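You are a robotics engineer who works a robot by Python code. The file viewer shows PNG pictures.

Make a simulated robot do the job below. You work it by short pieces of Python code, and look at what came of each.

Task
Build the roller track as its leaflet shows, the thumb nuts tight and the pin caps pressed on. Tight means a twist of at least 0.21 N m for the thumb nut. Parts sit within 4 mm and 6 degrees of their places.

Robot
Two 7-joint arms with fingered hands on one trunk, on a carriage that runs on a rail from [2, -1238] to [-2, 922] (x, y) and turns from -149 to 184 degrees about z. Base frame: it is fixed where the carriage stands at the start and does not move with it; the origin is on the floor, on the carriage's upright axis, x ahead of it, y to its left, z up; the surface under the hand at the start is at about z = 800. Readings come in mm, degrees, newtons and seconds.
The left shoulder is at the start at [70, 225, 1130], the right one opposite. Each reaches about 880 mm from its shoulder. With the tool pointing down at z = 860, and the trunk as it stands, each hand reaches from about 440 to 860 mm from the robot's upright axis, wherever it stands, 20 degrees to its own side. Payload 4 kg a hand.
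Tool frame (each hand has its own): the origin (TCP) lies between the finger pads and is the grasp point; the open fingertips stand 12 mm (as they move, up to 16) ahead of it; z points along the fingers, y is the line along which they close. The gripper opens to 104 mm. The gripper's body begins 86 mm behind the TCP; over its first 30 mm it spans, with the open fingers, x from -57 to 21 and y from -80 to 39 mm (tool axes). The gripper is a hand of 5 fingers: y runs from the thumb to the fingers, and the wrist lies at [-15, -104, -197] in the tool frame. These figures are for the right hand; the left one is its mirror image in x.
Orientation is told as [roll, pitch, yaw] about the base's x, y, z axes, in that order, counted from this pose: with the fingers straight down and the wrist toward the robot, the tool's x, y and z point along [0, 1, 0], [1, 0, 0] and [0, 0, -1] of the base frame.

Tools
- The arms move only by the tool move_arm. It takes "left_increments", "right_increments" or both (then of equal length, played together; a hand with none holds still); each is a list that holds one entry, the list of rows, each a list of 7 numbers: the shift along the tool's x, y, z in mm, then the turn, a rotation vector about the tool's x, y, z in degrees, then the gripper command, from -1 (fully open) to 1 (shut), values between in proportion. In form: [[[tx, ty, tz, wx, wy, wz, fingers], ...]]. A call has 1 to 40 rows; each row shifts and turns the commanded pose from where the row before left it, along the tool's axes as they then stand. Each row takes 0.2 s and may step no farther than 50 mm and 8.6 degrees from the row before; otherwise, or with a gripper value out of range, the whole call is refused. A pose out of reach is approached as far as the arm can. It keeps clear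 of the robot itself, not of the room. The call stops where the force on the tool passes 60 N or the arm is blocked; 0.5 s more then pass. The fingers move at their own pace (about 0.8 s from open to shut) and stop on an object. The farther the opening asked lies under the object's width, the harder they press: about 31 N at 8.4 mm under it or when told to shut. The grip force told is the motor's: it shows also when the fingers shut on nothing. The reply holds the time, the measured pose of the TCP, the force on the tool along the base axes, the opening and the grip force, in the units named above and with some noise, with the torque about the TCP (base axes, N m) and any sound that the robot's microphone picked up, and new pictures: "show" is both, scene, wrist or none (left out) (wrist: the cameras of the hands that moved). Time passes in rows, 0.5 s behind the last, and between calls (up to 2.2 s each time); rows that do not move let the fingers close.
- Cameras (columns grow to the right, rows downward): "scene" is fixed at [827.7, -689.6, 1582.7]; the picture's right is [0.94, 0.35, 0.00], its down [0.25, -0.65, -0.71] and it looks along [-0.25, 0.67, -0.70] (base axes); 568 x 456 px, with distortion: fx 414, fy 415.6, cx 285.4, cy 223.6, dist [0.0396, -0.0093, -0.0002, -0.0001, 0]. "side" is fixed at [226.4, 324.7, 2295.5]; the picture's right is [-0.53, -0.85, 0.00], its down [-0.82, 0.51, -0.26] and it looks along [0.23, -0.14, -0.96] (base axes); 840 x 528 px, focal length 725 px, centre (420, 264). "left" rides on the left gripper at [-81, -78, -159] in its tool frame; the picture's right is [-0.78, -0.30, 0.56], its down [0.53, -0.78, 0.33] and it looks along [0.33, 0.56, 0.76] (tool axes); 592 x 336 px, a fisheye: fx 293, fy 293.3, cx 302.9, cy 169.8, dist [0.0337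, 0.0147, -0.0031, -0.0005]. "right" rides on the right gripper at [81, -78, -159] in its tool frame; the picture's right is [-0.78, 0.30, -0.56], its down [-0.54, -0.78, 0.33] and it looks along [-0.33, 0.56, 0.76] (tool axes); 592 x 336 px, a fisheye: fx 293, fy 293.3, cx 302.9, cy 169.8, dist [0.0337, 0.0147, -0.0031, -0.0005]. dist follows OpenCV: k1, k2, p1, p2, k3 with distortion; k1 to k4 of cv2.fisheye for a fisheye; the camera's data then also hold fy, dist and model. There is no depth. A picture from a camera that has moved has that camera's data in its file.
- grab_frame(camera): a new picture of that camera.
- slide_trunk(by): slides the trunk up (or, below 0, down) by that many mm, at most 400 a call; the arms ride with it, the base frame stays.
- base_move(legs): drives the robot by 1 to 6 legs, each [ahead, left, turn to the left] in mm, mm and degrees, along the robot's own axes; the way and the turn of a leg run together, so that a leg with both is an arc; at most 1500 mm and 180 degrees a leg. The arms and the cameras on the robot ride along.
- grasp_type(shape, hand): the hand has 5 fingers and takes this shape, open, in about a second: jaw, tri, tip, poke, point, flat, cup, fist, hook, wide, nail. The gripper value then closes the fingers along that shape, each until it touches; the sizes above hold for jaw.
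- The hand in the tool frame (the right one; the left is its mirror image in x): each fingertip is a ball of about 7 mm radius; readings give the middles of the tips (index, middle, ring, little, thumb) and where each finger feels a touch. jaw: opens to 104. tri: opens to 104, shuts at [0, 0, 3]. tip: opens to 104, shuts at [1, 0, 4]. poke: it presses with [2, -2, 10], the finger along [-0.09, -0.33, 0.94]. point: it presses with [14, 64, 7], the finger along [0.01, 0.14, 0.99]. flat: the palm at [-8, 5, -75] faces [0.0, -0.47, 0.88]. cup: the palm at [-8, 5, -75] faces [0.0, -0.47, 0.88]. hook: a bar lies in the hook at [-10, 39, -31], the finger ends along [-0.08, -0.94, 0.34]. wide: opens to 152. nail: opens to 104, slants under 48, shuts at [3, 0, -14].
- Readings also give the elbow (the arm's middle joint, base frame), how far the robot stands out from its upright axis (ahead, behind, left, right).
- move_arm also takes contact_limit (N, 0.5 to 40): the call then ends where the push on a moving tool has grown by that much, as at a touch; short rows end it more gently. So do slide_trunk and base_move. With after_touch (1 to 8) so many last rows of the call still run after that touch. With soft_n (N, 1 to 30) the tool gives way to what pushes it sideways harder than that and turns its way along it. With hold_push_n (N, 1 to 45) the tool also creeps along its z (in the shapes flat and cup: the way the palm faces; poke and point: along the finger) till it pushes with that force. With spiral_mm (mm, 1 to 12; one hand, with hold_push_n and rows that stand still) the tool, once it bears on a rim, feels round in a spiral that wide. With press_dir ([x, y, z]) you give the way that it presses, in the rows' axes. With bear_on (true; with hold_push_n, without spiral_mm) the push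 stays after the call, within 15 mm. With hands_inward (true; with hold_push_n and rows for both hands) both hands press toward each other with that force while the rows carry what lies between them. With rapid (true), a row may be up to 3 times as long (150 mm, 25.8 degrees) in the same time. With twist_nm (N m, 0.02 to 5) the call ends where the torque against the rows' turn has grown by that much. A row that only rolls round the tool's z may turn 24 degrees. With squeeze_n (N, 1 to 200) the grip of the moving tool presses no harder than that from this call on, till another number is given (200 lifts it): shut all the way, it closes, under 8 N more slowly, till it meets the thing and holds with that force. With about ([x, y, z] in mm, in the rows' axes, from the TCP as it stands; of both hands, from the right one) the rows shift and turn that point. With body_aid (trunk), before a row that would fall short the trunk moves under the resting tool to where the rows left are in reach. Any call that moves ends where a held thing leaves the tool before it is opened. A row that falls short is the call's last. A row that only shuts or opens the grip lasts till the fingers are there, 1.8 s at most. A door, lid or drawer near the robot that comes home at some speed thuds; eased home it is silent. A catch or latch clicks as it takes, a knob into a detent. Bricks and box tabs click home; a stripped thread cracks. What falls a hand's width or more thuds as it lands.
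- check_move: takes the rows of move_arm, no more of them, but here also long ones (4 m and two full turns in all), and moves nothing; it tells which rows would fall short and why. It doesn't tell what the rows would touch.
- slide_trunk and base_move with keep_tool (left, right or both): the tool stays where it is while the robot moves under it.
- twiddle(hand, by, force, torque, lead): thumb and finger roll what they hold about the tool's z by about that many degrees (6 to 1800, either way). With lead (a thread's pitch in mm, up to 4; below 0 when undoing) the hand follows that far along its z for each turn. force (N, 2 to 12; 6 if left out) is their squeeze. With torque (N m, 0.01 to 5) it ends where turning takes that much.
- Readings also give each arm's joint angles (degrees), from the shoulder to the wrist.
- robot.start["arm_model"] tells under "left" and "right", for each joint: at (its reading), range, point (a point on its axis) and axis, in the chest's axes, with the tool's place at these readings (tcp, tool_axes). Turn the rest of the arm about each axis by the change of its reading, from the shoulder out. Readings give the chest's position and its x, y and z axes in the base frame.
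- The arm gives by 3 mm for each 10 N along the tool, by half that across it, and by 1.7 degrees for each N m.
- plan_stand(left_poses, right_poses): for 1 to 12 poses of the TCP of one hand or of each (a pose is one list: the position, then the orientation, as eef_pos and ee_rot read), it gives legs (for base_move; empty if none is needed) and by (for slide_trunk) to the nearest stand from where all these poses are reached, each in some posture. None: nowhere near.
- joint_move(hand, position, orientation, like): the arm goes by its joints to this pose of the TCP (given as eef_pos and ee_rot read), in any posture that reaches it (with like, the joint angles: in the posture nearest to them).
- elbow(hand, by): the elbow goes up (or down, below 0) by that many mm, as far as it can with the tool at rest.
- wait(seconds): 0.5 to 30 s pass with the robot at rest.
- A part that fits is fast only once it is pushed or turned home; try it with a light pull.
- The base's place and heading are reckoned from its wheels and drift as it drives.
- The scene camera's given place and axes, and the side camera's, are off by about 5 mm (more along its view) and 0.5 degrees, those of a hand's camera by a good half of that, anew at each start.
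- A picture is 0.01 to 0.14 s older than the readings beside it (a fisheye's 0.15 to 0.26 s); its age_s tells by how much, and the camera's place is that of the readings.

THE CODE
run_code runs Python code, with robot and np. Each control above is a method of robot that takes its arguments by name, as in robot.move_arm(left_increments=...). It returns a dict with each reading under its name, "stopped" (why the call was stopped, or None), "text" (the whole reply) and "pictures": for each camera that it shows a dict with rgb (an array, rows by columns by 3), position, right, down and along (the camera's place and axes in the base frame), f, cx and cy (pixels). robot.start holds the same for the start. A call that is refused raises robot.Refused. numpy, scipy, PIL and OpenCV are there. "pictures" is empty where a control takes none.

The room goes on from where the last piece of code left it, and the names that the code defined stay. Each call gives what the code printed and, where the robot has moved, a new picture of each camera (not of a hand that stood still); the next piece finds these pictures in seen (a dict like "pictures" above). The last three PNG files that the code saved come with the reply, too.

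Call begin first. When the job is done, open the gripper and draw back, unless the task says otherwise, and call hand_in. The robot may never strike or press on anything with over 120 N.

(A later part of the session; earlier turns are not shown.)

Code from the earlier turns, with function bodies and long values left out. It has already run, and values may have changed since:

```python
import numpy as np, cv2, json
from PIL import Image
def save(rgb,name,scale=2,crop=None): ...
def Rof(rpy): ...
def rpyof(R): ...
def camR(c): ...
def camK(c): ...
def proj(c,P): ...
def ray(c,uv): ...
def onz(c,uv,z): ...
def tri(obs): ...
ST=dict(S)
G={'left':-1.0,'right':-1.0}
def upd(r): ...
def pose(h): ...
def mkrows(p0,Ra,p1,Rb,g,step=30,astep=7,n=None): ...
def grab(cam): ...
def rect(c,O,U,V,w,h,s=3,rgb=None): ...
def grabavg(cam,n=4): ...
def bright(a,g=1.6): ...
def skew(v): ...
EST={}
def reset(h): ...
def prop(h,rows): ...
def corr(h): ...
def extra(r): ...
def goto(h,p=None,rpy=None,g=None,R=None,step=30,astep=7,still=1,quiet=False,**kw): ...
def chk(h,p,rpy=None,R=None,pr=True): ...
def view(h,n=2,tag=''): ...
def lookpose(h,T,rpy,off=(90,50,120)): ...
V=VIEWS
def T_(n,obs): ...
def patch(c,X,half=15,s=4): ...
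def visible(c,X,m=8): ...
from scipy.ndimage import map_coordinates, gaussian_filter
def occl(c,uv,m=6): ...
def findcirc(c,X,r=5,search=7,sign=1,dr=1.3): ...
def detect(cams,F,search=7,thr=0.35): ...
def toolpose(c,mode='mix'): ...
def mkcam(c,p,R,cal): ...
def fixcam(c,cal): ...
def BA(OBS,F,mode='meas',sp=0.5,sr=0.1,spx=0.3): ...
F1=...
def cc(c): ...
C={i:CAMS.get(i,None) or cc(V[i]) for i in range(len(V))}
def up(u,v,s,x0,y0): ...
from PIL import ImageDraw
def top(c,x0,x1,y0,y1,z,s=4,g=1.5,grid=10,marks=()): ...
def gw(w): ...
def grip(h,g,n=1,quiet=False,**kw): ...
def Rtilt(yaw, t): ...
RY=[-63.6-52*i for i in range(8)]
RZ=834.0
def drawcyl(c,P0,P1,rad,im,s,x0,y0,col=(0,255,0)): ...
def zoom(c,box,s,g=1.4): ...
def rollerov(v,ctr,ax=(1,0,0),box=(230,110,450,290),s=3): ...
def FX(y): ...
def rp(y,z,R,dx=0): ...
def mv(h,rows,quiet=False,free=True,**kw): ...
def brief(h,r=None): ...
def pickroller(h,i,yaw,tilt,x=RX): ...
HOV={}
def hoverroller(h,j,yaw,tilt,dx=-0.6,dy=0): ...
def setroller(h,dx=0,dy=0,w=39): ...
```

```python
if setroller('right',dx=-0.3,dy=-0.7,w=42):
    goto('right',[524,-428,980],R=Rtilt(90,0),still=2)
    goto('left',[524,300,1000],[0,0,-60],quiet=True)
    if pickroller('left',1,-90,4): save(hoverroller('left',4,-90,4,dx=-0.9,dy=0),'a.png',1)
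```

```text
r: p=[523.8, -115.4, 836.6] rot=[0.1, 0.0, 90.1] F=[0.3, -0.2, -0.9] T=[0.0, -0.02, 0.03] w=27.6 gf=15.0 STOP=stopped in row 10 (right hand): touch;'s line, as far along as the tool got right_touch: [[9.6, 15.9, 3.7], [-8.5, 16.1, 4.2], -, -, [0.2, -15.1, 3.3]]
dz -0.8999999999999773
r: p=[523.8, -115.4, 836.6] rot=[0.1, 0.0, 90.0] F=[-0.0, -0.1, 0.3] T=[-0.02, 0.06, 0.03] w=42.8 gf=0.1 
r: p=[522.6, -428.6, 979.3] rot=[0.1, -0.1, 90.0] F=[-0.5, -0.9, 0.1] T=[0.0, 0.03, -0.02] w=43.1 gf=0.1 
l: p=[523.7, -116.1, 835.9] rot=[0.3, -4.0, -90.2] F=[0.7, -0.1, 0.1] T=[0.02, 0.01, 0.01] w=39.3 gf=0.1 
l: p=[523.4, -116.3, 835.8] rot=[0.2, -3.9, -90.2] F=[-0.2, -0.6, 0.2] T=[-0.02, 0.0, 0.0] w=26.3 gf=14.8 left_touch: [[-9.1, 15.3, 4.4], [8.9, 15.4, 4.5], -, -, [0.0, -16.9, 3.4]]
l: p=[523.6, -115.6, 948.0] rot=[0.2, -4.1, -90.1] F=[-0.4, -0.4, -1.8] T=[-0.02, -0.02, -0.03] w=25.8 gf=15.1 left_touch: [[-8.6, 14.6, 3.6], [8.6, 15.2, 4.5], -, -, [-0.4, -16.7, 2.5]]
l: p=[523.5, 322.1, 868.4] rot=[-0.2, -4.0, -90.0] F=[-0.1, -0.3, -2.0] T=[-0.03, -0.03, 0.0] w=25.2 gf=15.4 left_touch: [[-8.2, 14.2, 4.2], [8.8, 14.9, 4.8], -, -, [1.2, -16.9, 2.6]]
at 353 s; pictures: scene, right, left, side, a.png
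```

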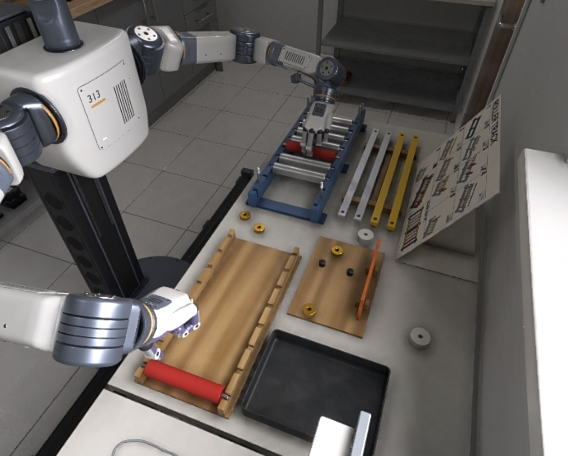

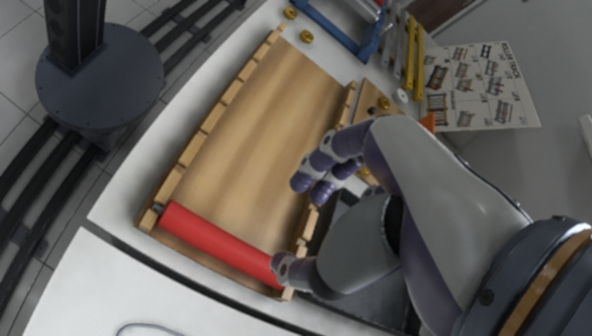

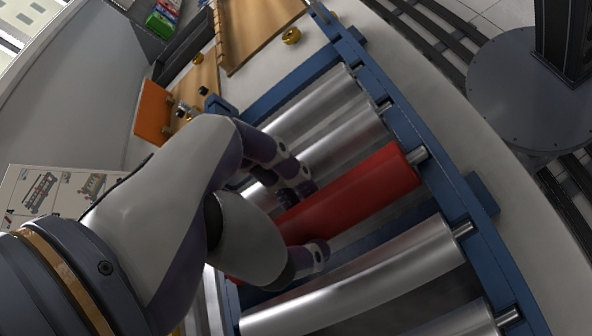

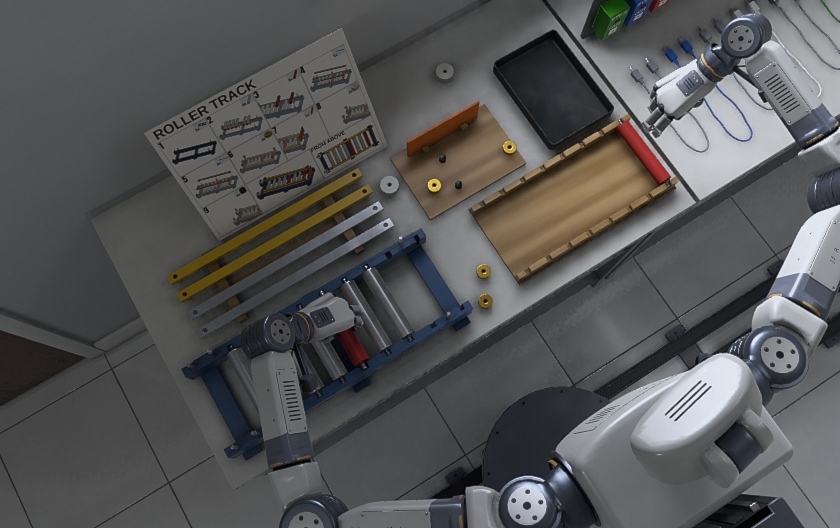

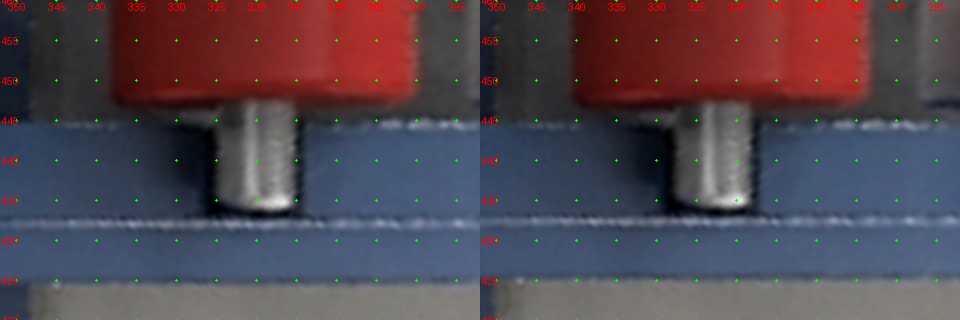

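```python
if setroller('left',dx=0,dy=-1.0,w=35):
    goto('left',[500,620,1050],[0,0,0],still=2)
    if pickroller('right',7,90,3,x=524.8): save(hoverroller('right',7,90,13,dx=-0.3,dy=-1),'a.png',1)
```

```text
l: p=[522.1, 321.2, 858.9] rot=[-0.1, -4.4, -89.6] F=[-0.3, -0.1, -0.5] T=[-0.01, -0.01, 0.01] w=25.2 gf=14.7 STOP=stopped in row 11 (left hand): touch;'s line, as far along as the tool got left_touch: [[-9.9, 13.6, 4.2], [8.4, 14.4, 3.7], -, -, [-0.4, -16.8, 3.6]]
dz -0.6263524127814435
l: p=[522.4, 322.8, 859.7] rot=[-0.1, -4.3, -89.7] F=[-0.4, 1.8, 1.1] T=[-0.15, -0.04, 0.04] w=34.4 gf=0.0 left_touch: [-, [8.1, 42.1, -0.8], -, -, -]
l: p=[499.6, 620.3, 1050.1] rot=[0.0, 0.2, 0.2] F=[0.0, 0.6, 0.5] T=[-0.03, 0.03, 0.0] w=35.2 gf=0.1 
r: p=[523.3, -428.0, 835.5] rot=[0.1, -2.8, 89.9] F=[-0.2, 0.1, -0.1] T=[-0.02, 0.0, -0.03] w=38.3 gf=0.0 
r: p=[523.6, -428.0, 835.7] rot=[0.1, -2.8, 89.8] F=[0.0, 0.2, 0.1] T=[-0.03, -0.01, -0.03] w=24.8 gf=15.4 right_touch: [[8.3, 14.9, 5.7], [-7.8, 15.1, 4.5], -, -, [0.3, -17.3, 3.0]]
r: p=[523.5, -429.0, 948.8] rot=[0.2, -3.2, 90.1] F=[-0.0, -0.2, -1.9] T=[0.0, 0.01, -0.01] w=24.5 gf=14.9 right_touch: [[8.9, 14.6, 5.2], [-7.9, 14.6, 3.9], -, -, [0.0, -17.6, 3.6]]
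r: p=[523.6, 164.4, 867.7] rot=[0.1, -12.9, 89.8] F=[0.2, -0.2, -2.1] T=[-0.03, 0.0, 0.03] w=24.4 gf=15.0 right_touch: [[8.5, 15.3, 5.0], [-9.9, 15.0, 4.2], -, -, [1.4, -17.2, 3.4]]
at 380 s; pictures: scene, right, left, side, a.png
```

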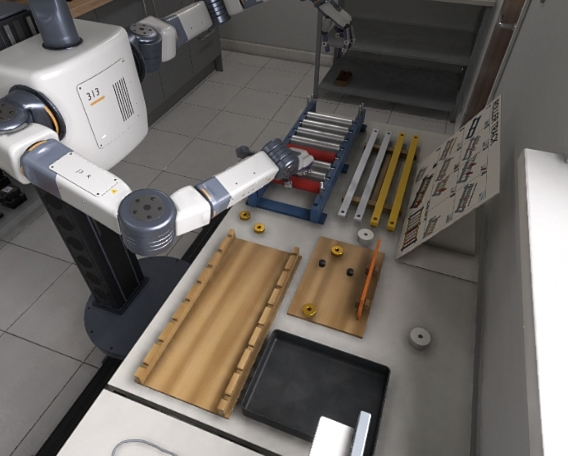

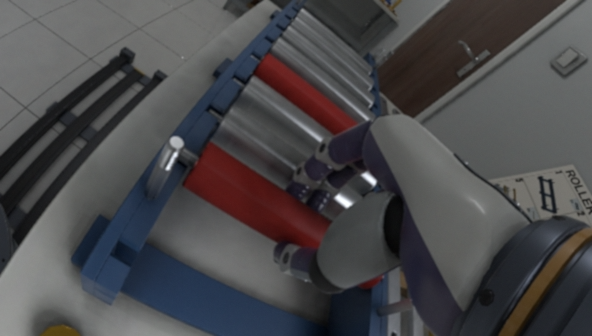

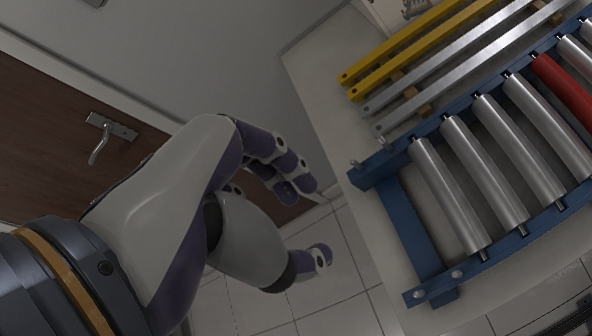

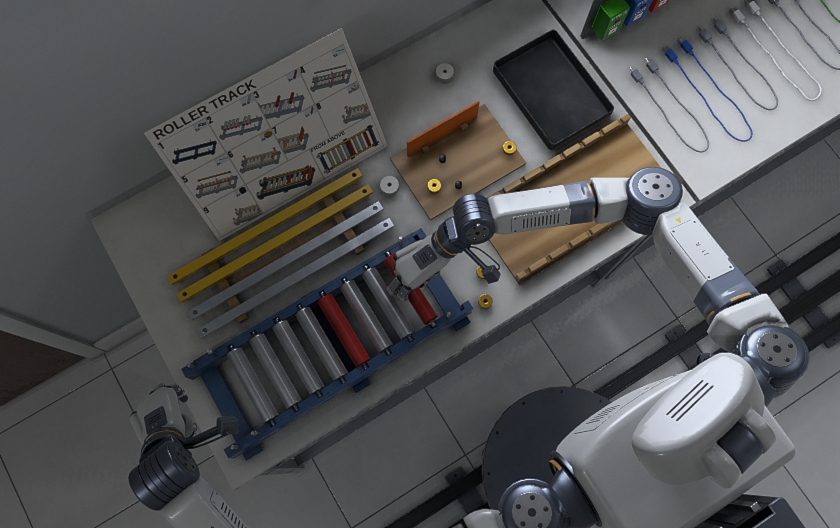

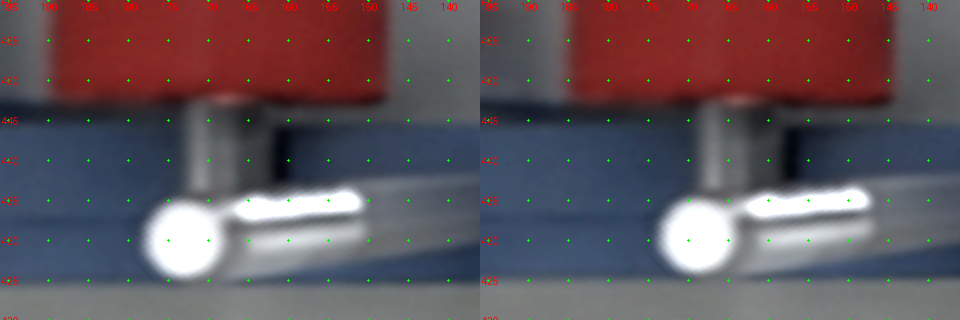

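```python
if setroller('right',dx=-0.2,dy=1.6,w=38):
    goto('right',[524,-100,1000],R=Rtilt(70,0),quiet=True); goto('right',[524,-300,1030],[0,0,30],still=2)
    vs=[]
    for p in ([600,620,980],[600,460,980],[600,300,980],[470,300,980],[470,460,980],[470,620,980]):
        goto('left',p,[0,0,0],still=3,quiet=True); vs.append(cc(view('left')))
    A=np.hstack([top(vs[0],595,635,460,640,860,3,1.8,10),top(vs[1],595,635,300,460,860,3,1.6,10),top(vs[2],595,635,120,300,860,3,1.5,10)])
    B=np.hstack([top(vs[5],415,455,460,640,860,3,1.8,10),top(vs[4],415,455,300,460,860,3,1.6,10),top(vs[3],415,455,120,300,860,3,1.5,10)])
    save(np.vstack([A,B]),'a.png',1)
    save(bright(np.vstack([vs[1]['rgb'],vs[3]['rgb']]),1.5),'b.png',2)
```

```text
r: p=[523.2, 166.0, 859.2] rot=[0.1, -13.0, 89.8] F=[-0.6, 0.9, 0.0] T=[0.0, -0.02, 0.04] w=24.5 gf=14.8 STOP=stopped in row 10 (right hand): touch;'s line, as far along as the tool got right_touch: [[8.7, 15.0, 4.8], [-9.6, 14.7, 4.0], -, -, [0.7, -17.1, 3.2]]
dz -0.3227707539201674
r: p=[523.2, 165.9, 859.2] rot=[0.1, -13.0, 89.8] F=[0.0, 0.2, 0.4] T=[-0.02, 0.02, 0.0] w=37.0 gf=0.1 
r: p=[524.3, -300.5, 1028.7] rot=[0.3, -0.2, 30.3] F=[-0.1, -0.2, 0.2] T=[0.0, 0.0, -0.01] w=37.0 gf=0.1
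at 403 s; pictures: scene, right, left, side, a.png, b.png
```

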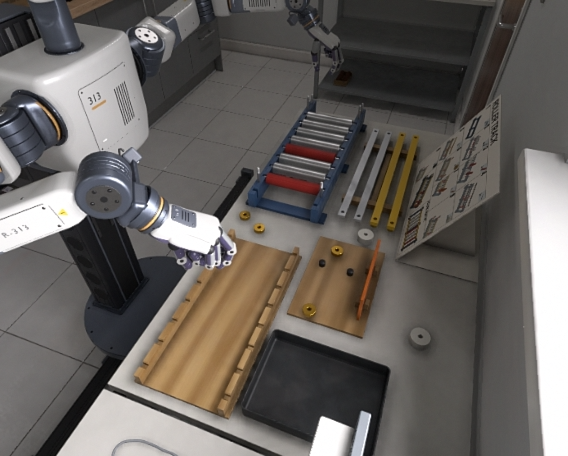

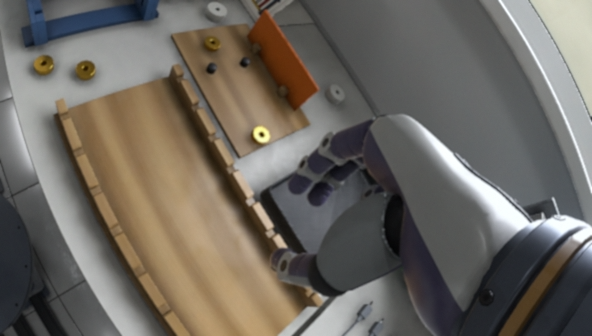

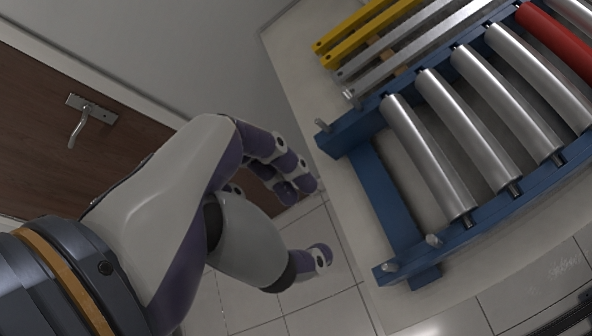

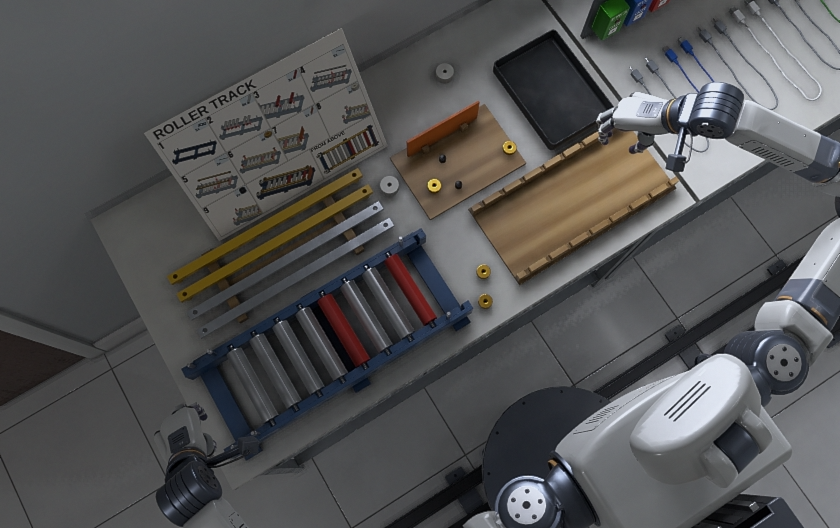

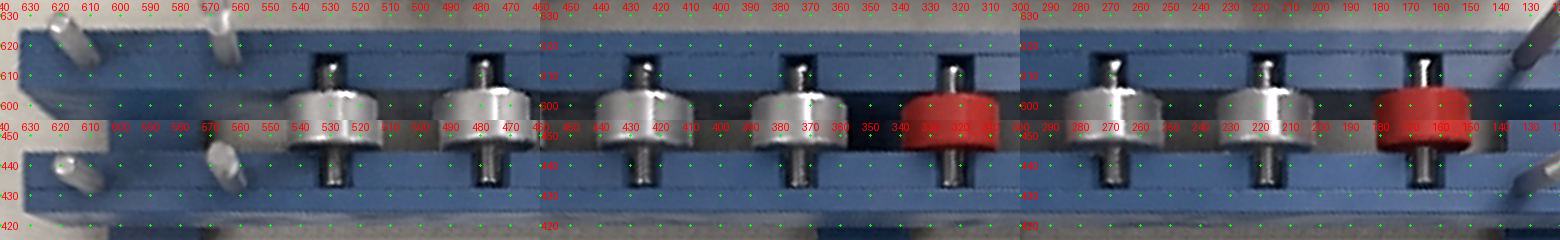

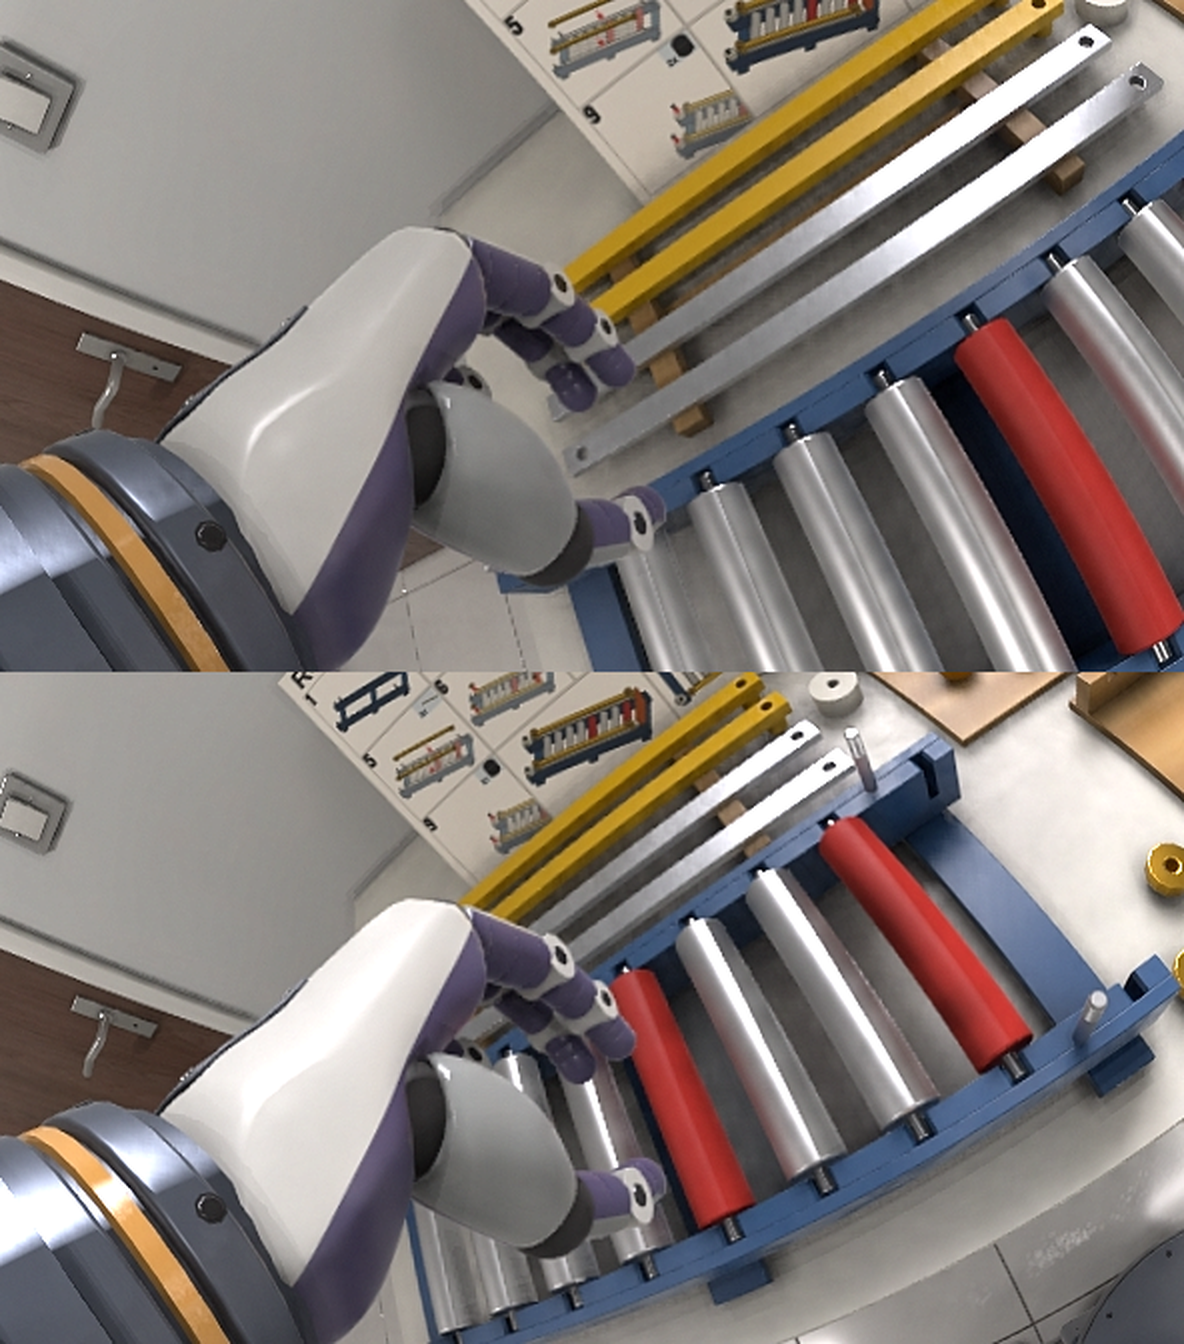

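```python
STUD={'fA':np.array([615.0,133.0,909]),'fB':np.array([614.4,563,909]),'nA':np.array([434.8,132.8,909]),'nB':np.array([434.3,562.7,909])}
PIN={'f':np.array([614.3,610,893]),'n':np.array([434.2,609.7,893])}
def pt(c,X,half=9,s=10,g=1.4,r=4):
    im=Image.fromarray(bright(patch(c,X,half,s),g)); d=ImageDraw.Draw(im); m=half*s
    d.ellipse([m-r*s,m-r*s,m+r*s,m+r*s],outline=(255,0,0))
    for k in range(-half,half+1):
        d.point([(m+k*s,m),(m,m+k*s)],fill=(0,255,0))
    return np.array(im)
def bestviews(X,n=7,cands=None):
    L=[]
    for i,v in enumerate(V):
        if cands is not None and i not in cands: continue
        c=C[i] if i in C else cc(v)
        if not visible(c,X,12) or occl(c,proj(c,X)[0],10): continue
        d=np.array(X)-c['position']; L.append((np.linalg.norm(d)/(-d[2]/np.linalg.norm(d))**.5*(1.3 if v['hand']=='right' else 1),i,c))
    L.sort(key=lambda t:t[0]); return [(i,c) for _,i,c in L[:n]]
rows=[]
for n,X in list(STUD.items())+list(PIN.items()):
    L=bestviews(X); print(n,[(i,np.round((X-c['position'])[:2]/(c['position'][2]-X[2]),2).tolist()) for i,c in L])
    t=[pt(c,X) for i,c in L]; t+=[t[0]*0]*(7-len(t)); rows.append(np.hstack(t))
save(np.vstack(rows),'a.png',1)
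```

```text
fA [(5, [0.04, -0.08]), (4, [0.22, 0.31]), (0, [0.35, 0.07]), (6, [0.32, 0.05]), (7, [0.47, -0.54]), (23, [0.09, 0.15]), (50, [0.4, -0.36])]
fB [(17, [0.43, -0.08]), (3, [0.35, -0.02]), (16, [0.37, 0.08]), (48, [0.41, 0.11]), (53, [0.97, 0.11]), (15, [1.2, -0.08]), (47, [1.76, 5.26])]
nA [(47, [-0.09, 0.84]), (29, [-0.1, -0.03]), (43, [-0.06, -1.18]), (11, [0.29, 0.29]), (51, [0.19, -0.37]), (12, [0.31, -0.61]), (24, [0.25, 0.19])]
nB [(36, [-0.07, -0.31]), (39, [-0.07, 0.17]), (35, [-0.06, -0.3]), (37, [-0.04, -0.04]), (15, [0.35, -0.08]), (53, [0.19, 0.1]), (52, [0.19, 0.8])]
f [(17, [0.39, 0.15]), (3, [0.33, 0.18]), (16, [0.35, 0.27]), (48, [0.38, 0.29]), (2, [0.32, 0.83]), (53, [0.9, 0.29]), (49, [0.38, 0.94])]
n [(36, [-0.06, 0.08]), (35, [-0.06, 0.06]), (37, [-0.04, 0.17]), (15, [0.33, 0.13]), (53, [0.18, 0.29]), (52, [0.18, 0.94]), (26, [-0.76, 5.08])]
at 403 s; pictures: a.png
```

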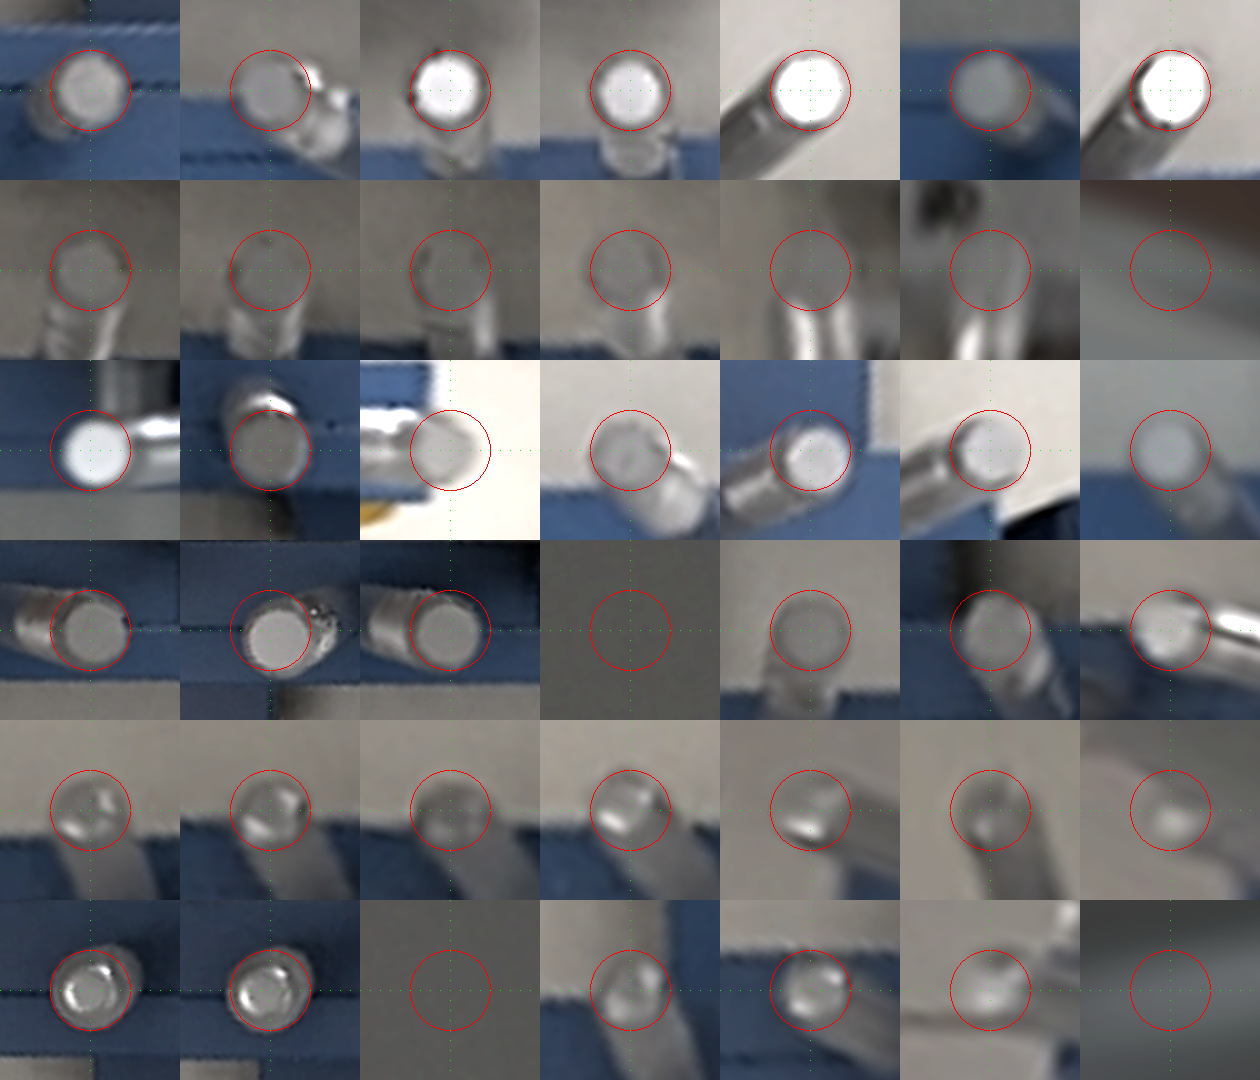

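```python
def locate(X,r=5,cands=None,n=6,search=4):
    out=[]
    for i,c in bestviews(X,n,cands):
        Xd,s_=findcirc(c,X,r,search)
        if s_>0.5: out.append(Xd)
    return np.median(out,0),np.std(out,0),len(out)
BARS={}
for n,z in(('sn',826),('sf',826),('yn',830.5),('yf',830.5)):
    A=F1[n+'A'].copy();A[2]=z;B=A+[-0.5,430,0]
    a=locate(A);b=locate(B); BARS[n]=(a[0],b[0]); print(n,a,b)
A,B=BARS['sn']; M=(A+B)/2
pg=np.array([M[0],M[1],826.0]); 
goto('left',[620,400,980],[0,0,0],g=gw(30),still=1,quiet=True)
goto('left',pg+[0,0,80],[0,0,0.07],still=2); goto('left',pg+[0,0,25],still=2)
r=goto('left',pg,step=5,still=2,contact_limit=5); print(ST['left_fingertips'])
v0=view('left'); save(bright(v0['rgb'],1.3),'a.png',2)
```

```text
sn (array([679.72, 132.96, 826.  ]), array([0.12, 0.47, 0.  ]), 6) (array([678.78, 562.9 , 826.  ]), array([0.8 , 0.77, 0.  ]), 6)
sf (array([723.85, 133.03, 826.  ]), array([0.13, 0.33, 0.  ]), 6) (array([723.35, 562.91, 826.  ]), array([0.78, 0.43, 0.  ]), 6)
yn (array([767.64, 133.18, 830.5 ]), array([0.09, 0.33, 0.  ]), 6) (array([766.8 , 562.99, 830.5 ]), array([0.74, 0.34, 0.  ]), 6)
yf (array([811.69, 133.14, 830.5 ]), array([0.21, 0.25, 0.  ]), 6) (array([811.25, 563.27, 830.5 ]), array([0.8 , 0.27, 0.  ]), 6)
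l: p=[680.0, 349.8, 905.5] rot=[0.1, 0.2, 0.1] F=[0.5, -0.0, -0.4] T=[0.04, -0.02, -0.01] w=28.8 gf=0.1 
l: p=[679.4, 348.9, 850.1] rot=[0.1, 0.2, 0.1] F=[0.2, 0.2, -0.8] T=[0.0, 0.0, 0.01] w=28.8 gf=0.0 
l: p=[678.8, 349.1, 828.3] rot=[0.0, -0.2, 0.1] F=[-1.2, 0.4, 3.2] T=[0.05, -0.14, 0.06] w=28.9 gf=0.0 left_touch: [-, [8.9, 33.2, 3.8], -, -, -]
[[-7.9, 21.7, 4.0], [9.0, 19.8, 3.1], [25.2, -6.6, -55.0], [36.8, -7.6, -62.1], [-0.5, -22.9, 3.6]]
at 409 s; pictures: scene, left, side, a.png
```

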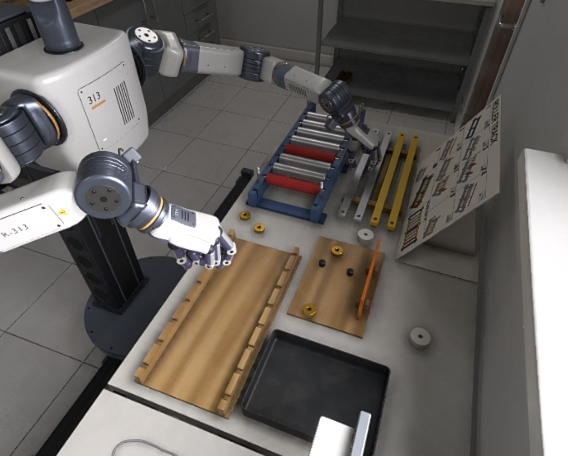

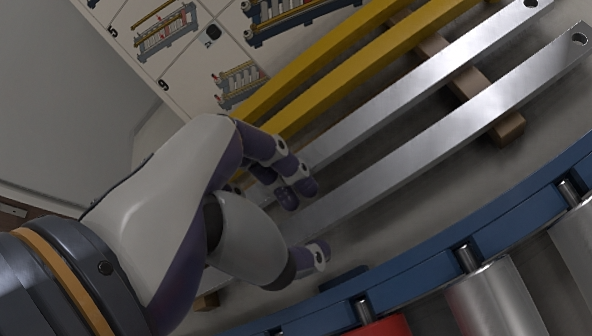

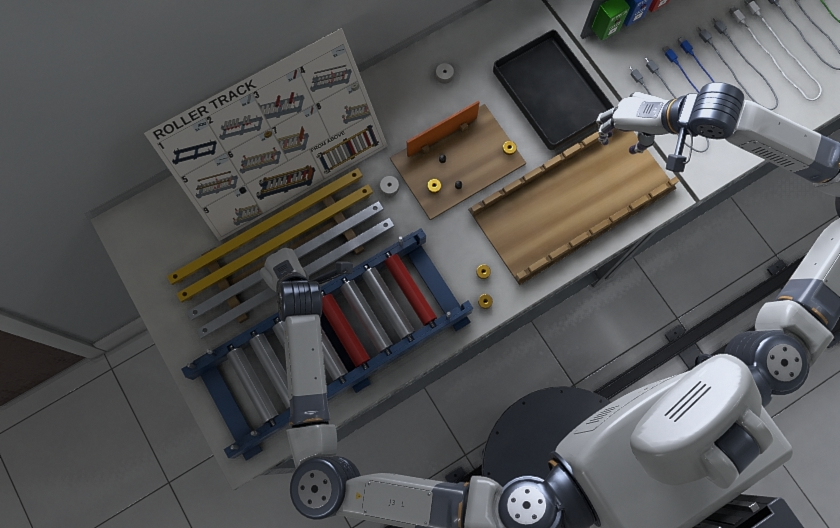

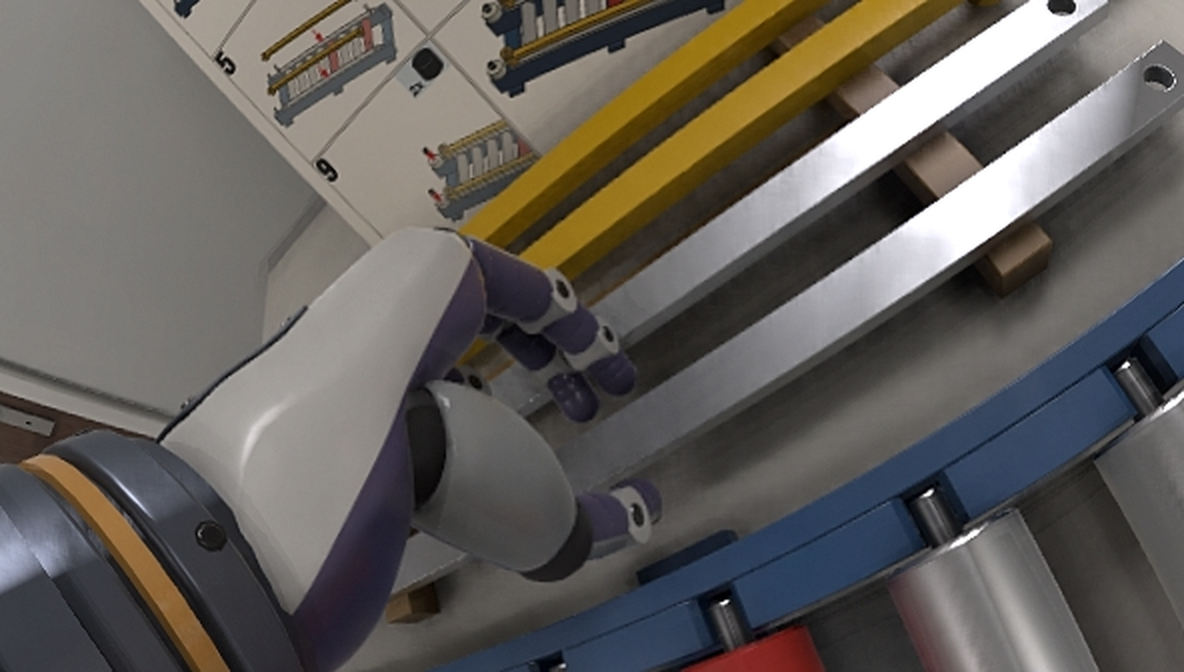

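```python
EST['left']['p']=pg.copy()
r=grip('left',1,3,squeeze_n=18); print(ST['left_fingertips'])
v1=view('left')
goto('left',pg+[0,0,12],step=3,still=2)
v2=view('left')
goto('left',pg+[0,0,100],step=12,still=3); print(ST['left_fingertips'])
v3=view('left')
save(np.vstack([np.hstack([np.array(zoom(v,(532,0,592,80),6)) for v in (v0,v1,v2,v3)]),np.hstack([np.array(zoom(v,(270,160,360,280),4)) for v in (v0,v1,v2,v3)])]),'a.png',1)
```

```text
l: p=[678.5, 348.7, 826.4] rot=[0.1, 0.2, 0.1] F=[-0.6, 0.1, 2.7] T=[0.03, -0.01, 0.05] w=14.4 gf=18.2 left_touch: [[-9.1, 9.1, 4.1], [9.5, 8.2, 2.6], -, -, [-0.7, -10.7, 3.1]]
[[-8.5, 13.5, 4.1], [9.5, 13.3, 3.1], [24.3, -7.5, -60.7], [36.4, -8.4, -65.2], [-0.2, -16.3, 3.4]]
l: p=[679.1, 349.7, 838.8] rot=[0.1, 0.3, 0.1] F=[0.2, 0.1, -1.9] T=[0.02, -0.02, 0.01] w=14.1 gf=17.6 left_touch: [[-8.8, 8.5, 3.8], [9.8, 8.7, 2.7], -, -, [0.2, -10.8, 2.4]]
l: p=[680.9, 348.5, 925.9] rot=[0.1, 0.3, 0.1] F=[-0.0, -0.3, -1.4] T=[0.03, 0.01, -0.01] w=14.1 gf=18.4 left_touch: [[-9.2, 9.6, 4.7], [8.6, 9.0, 2.9], -, -, [0.3, -11.3, 3.4]]
[[-8.5, 13.5, 4.1], [8.6, 12.5, 3.9], [25.5, -4.4, -66.3], [36.6, -6.0, -69.3], [-0.2, -16.3, 3.4]]
at 414 s; pictures: scene, left, side, a.png
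```

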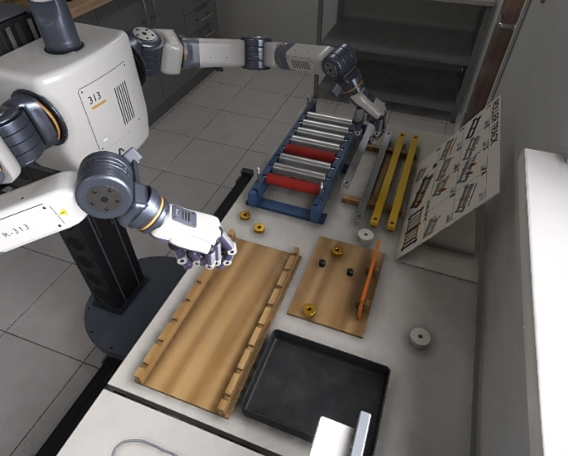

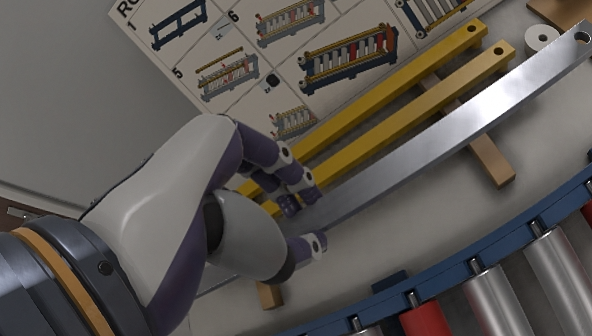

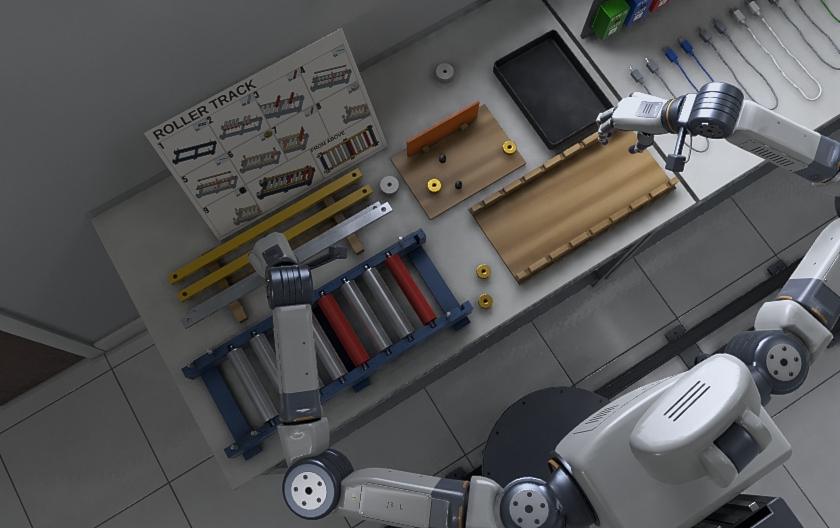

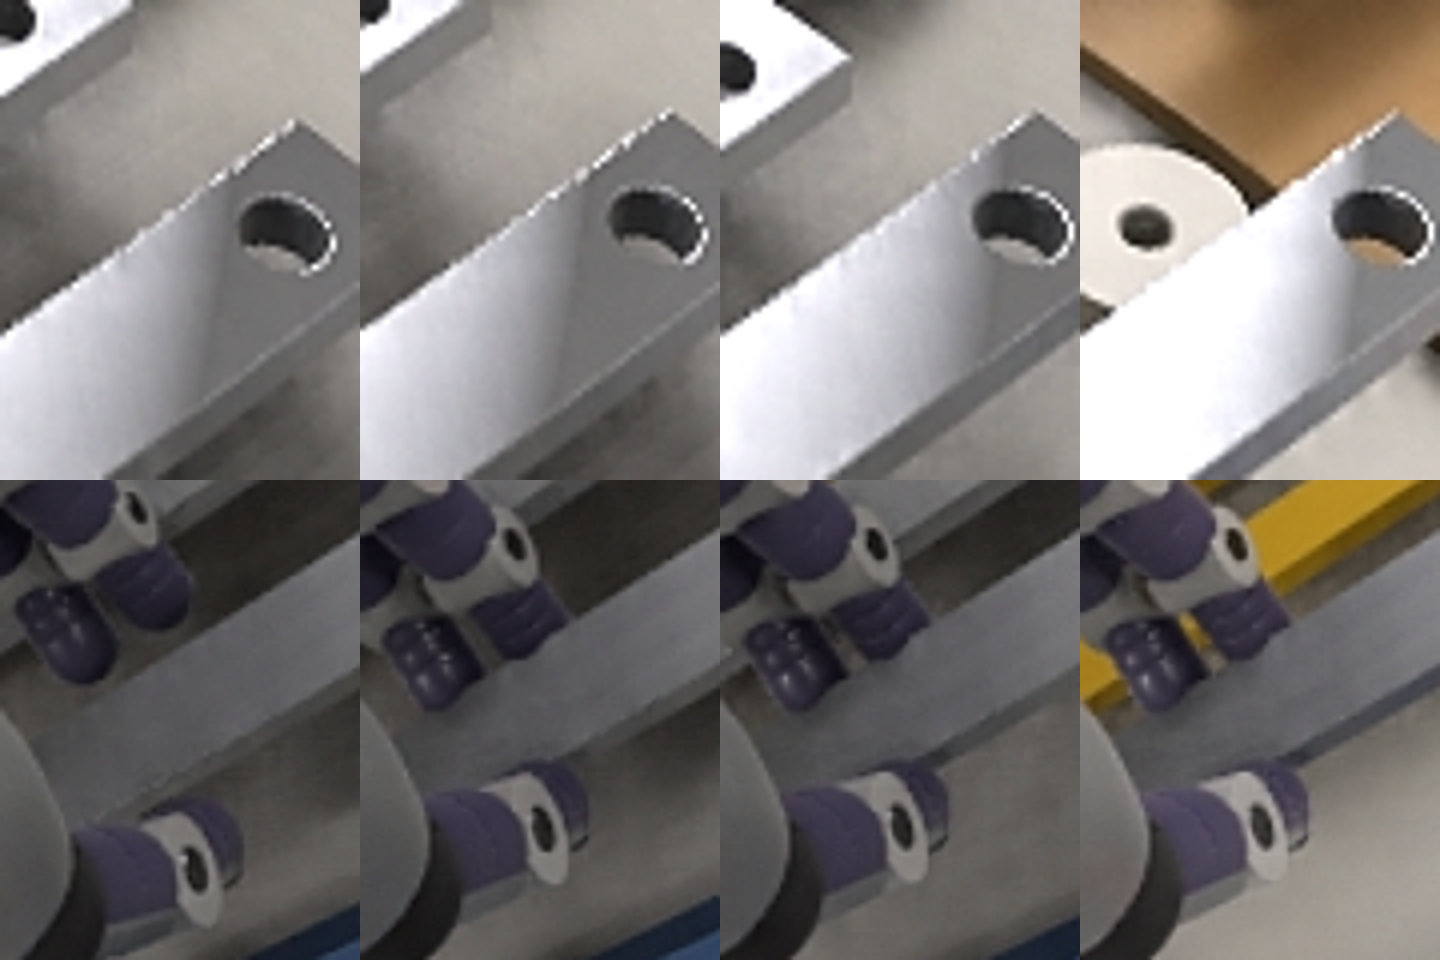

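```python
def edgefit(c,xc,ys,z,half,sgn,win=3.0,s=6):
    # edge near x=xc+half, scanning along x, returns x per y
    out=[]
    for y in ys:
        im=rect(c,np.array([xc+half-win,y-4,z]),np.array([1,0,0.]),np.array([0,1,0.]),2*win,8,s).astype(float)
        pr=np.log(im+10).mean(0); d=np.linalg.norm(np.gradient(gaussian_filter(pr,(1.5,0)),axis=0),axis=1)
        k=np.argmax(d[2:-2])+2; a,b,c_=d[k-1:k+2]; out.append(xc+half-win+(k+0.5*(a-c_)/(a-2*b+c_))/s)
    return np.array(out)
c1=cc(v1); pT,RT=toolpose(v1); print(pT,rpyof(RT))
hA,s_=findcirc(c1,A,5,4); print('hole',hA,s_)
ys=np.arange(150,335,20.); e=edgefit(c1,679.4,ys,826,10,1); print(e,np.polyfit(ys-348,e,1))
c0=cc(v0); e0=edgefit(c0,679.4,ys,826,10,1); print(e0,np.polyfit(ys-348,e0,1),findcirc(c0,A,5,4))
save(np.vstack([top(c,660,740,115,375,826,5,1.3,10,marks=[(hA[0],hA[1],5)]) for c in (c0,c1)]),'a.png',1)
```

```text
[678.38 348.48 826.12] [0.07 0.13 0.11]
hole [677.78 130.78 826.  ] 0.7126039871741255
[687.18 687.39 687.47 687.47 687.73 687.67 687.67 687.78 687.85 687.88] [  0.   687.99]
[688.75 688.82 688.89 688.86 689.13 688.95 688.89 688.88 688.91 688.88] [  0.   688.95] (array([679.72, 131.53, 826.  ]), np.float64(0.7052094264613255))
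at 414 s; pictures: a.png
```

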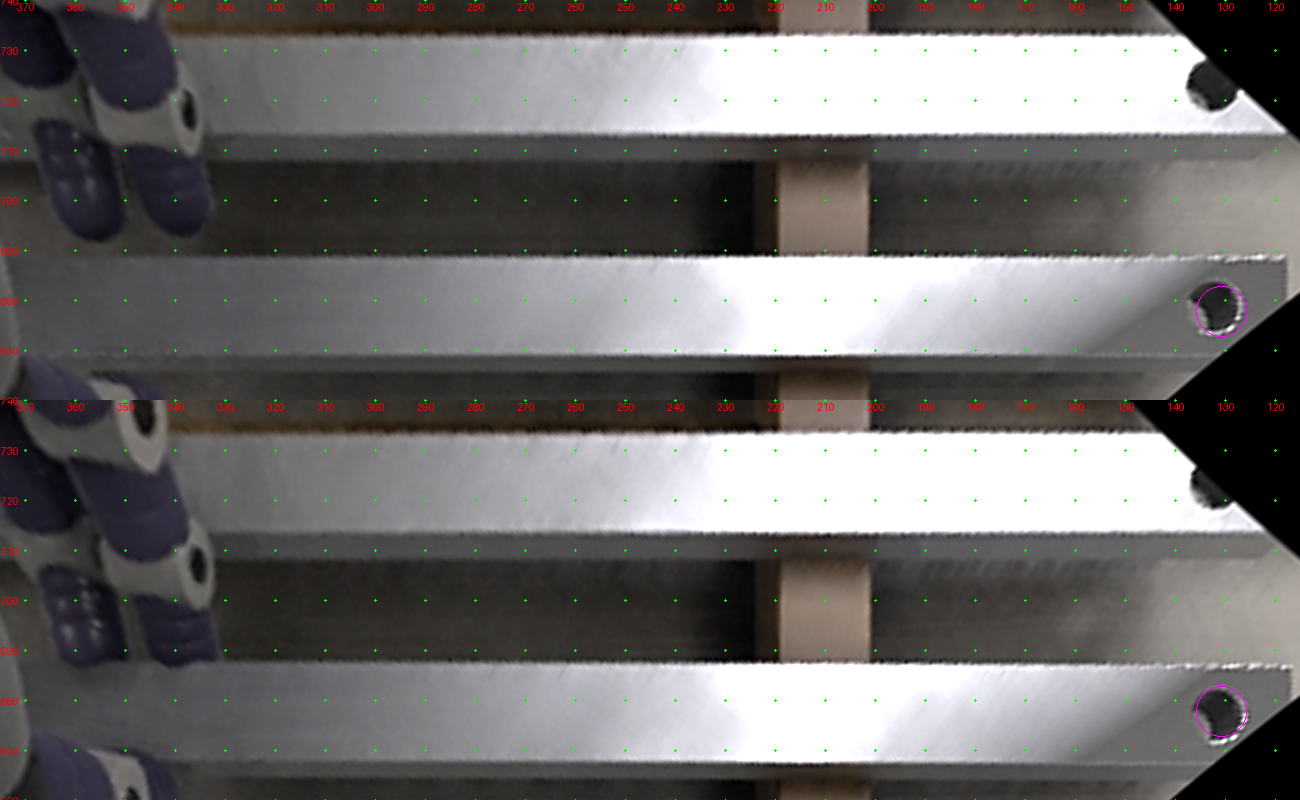

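```python
MF=(STUD['fA']+STUD['fB'])/2
ph=np.array([MF[0]+0.5,MF[1]+1.2,921.0])
goto('left',ph+[0,0,8],[0,0,0.07+0.16],step=15,still=2)
goto('left',ph,still=3)
upd(robot.grasp_type(shape='fist',hand='right')); G['right']=1
goto('right',[660,-100,1000],[0,0,0],g=1,quiet=True)
goto('right',[690,50,985],[0,0,0],still=3); ra=view('right',3)
goto('right',[600,10,965],[0,0,0],still=3); rb=view('right',3)
la=view('left',3); sdv=grabavg('side',6)
save(np.hstack([top(cc(v),595,635,113,153,921,10,1.4,5) for v in (ra,rb,la)]),'a.png',1)
save(np.hstack([np.array(zoom(sdv,(185,325,235,375),10,2.2)),np.array(zoom(sdv,(380,210,430,260),10,1.6))]),'b.png',1)
```

```text
l: p=[615.7, 350.5, 927.1] rot=[0.1, 0.3, 0.1] F=[-0.6, -0.1, -1.9] T=[0.01, -0.02, -0.01] w=14.3 gf=18.2 left_touch: [[-8.7, 8.4, 4.3], [8.9, 9.3, 3.3], -, -, [0.1, -10.8, 3.1]]
l: p=[615.2, 351.5, 921.1] rot=[0.1, 0.3, 0.1] F=[-0.1, 0.1, -1.9] T=[-0.03, -0.02, -0.01] w=14.3 gf=17.5 left_touch: [[-8.7, 9.0, 3.9], [9.5, 9.2, 2.7], -, -, [0.9, -10.6, 3.0]]
r: p=[689.9, 49.8, 984.8] rot=[-0.1, 0.2, 0.3] F=[-0.2, 0.5, -0.1] T=[-0.01, -0.02, -0.02] w=0.0 gf=0.1 left_touch: [[-9.2, 9.4, 4.1], [8.4, 8.0, 2.9], -, -, [-0.8, -11.1, 2.7]]
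r: p=[601.2, 11.7, 963.8] rot=[0.0, 0.1, 0.3] F=[-0.2, -0.2, -0.3] T=[-0.01, 0.03, -0.02] w=0.0 gf=0.0 left_touch: [[-8.2, 8.5, 3.7], [8.6, 9.2, 3.1], -, -, [-0.2, -11.1, 3.4]]
at 425 s; pictures: scene, right, left, side, a.png, b.png
```

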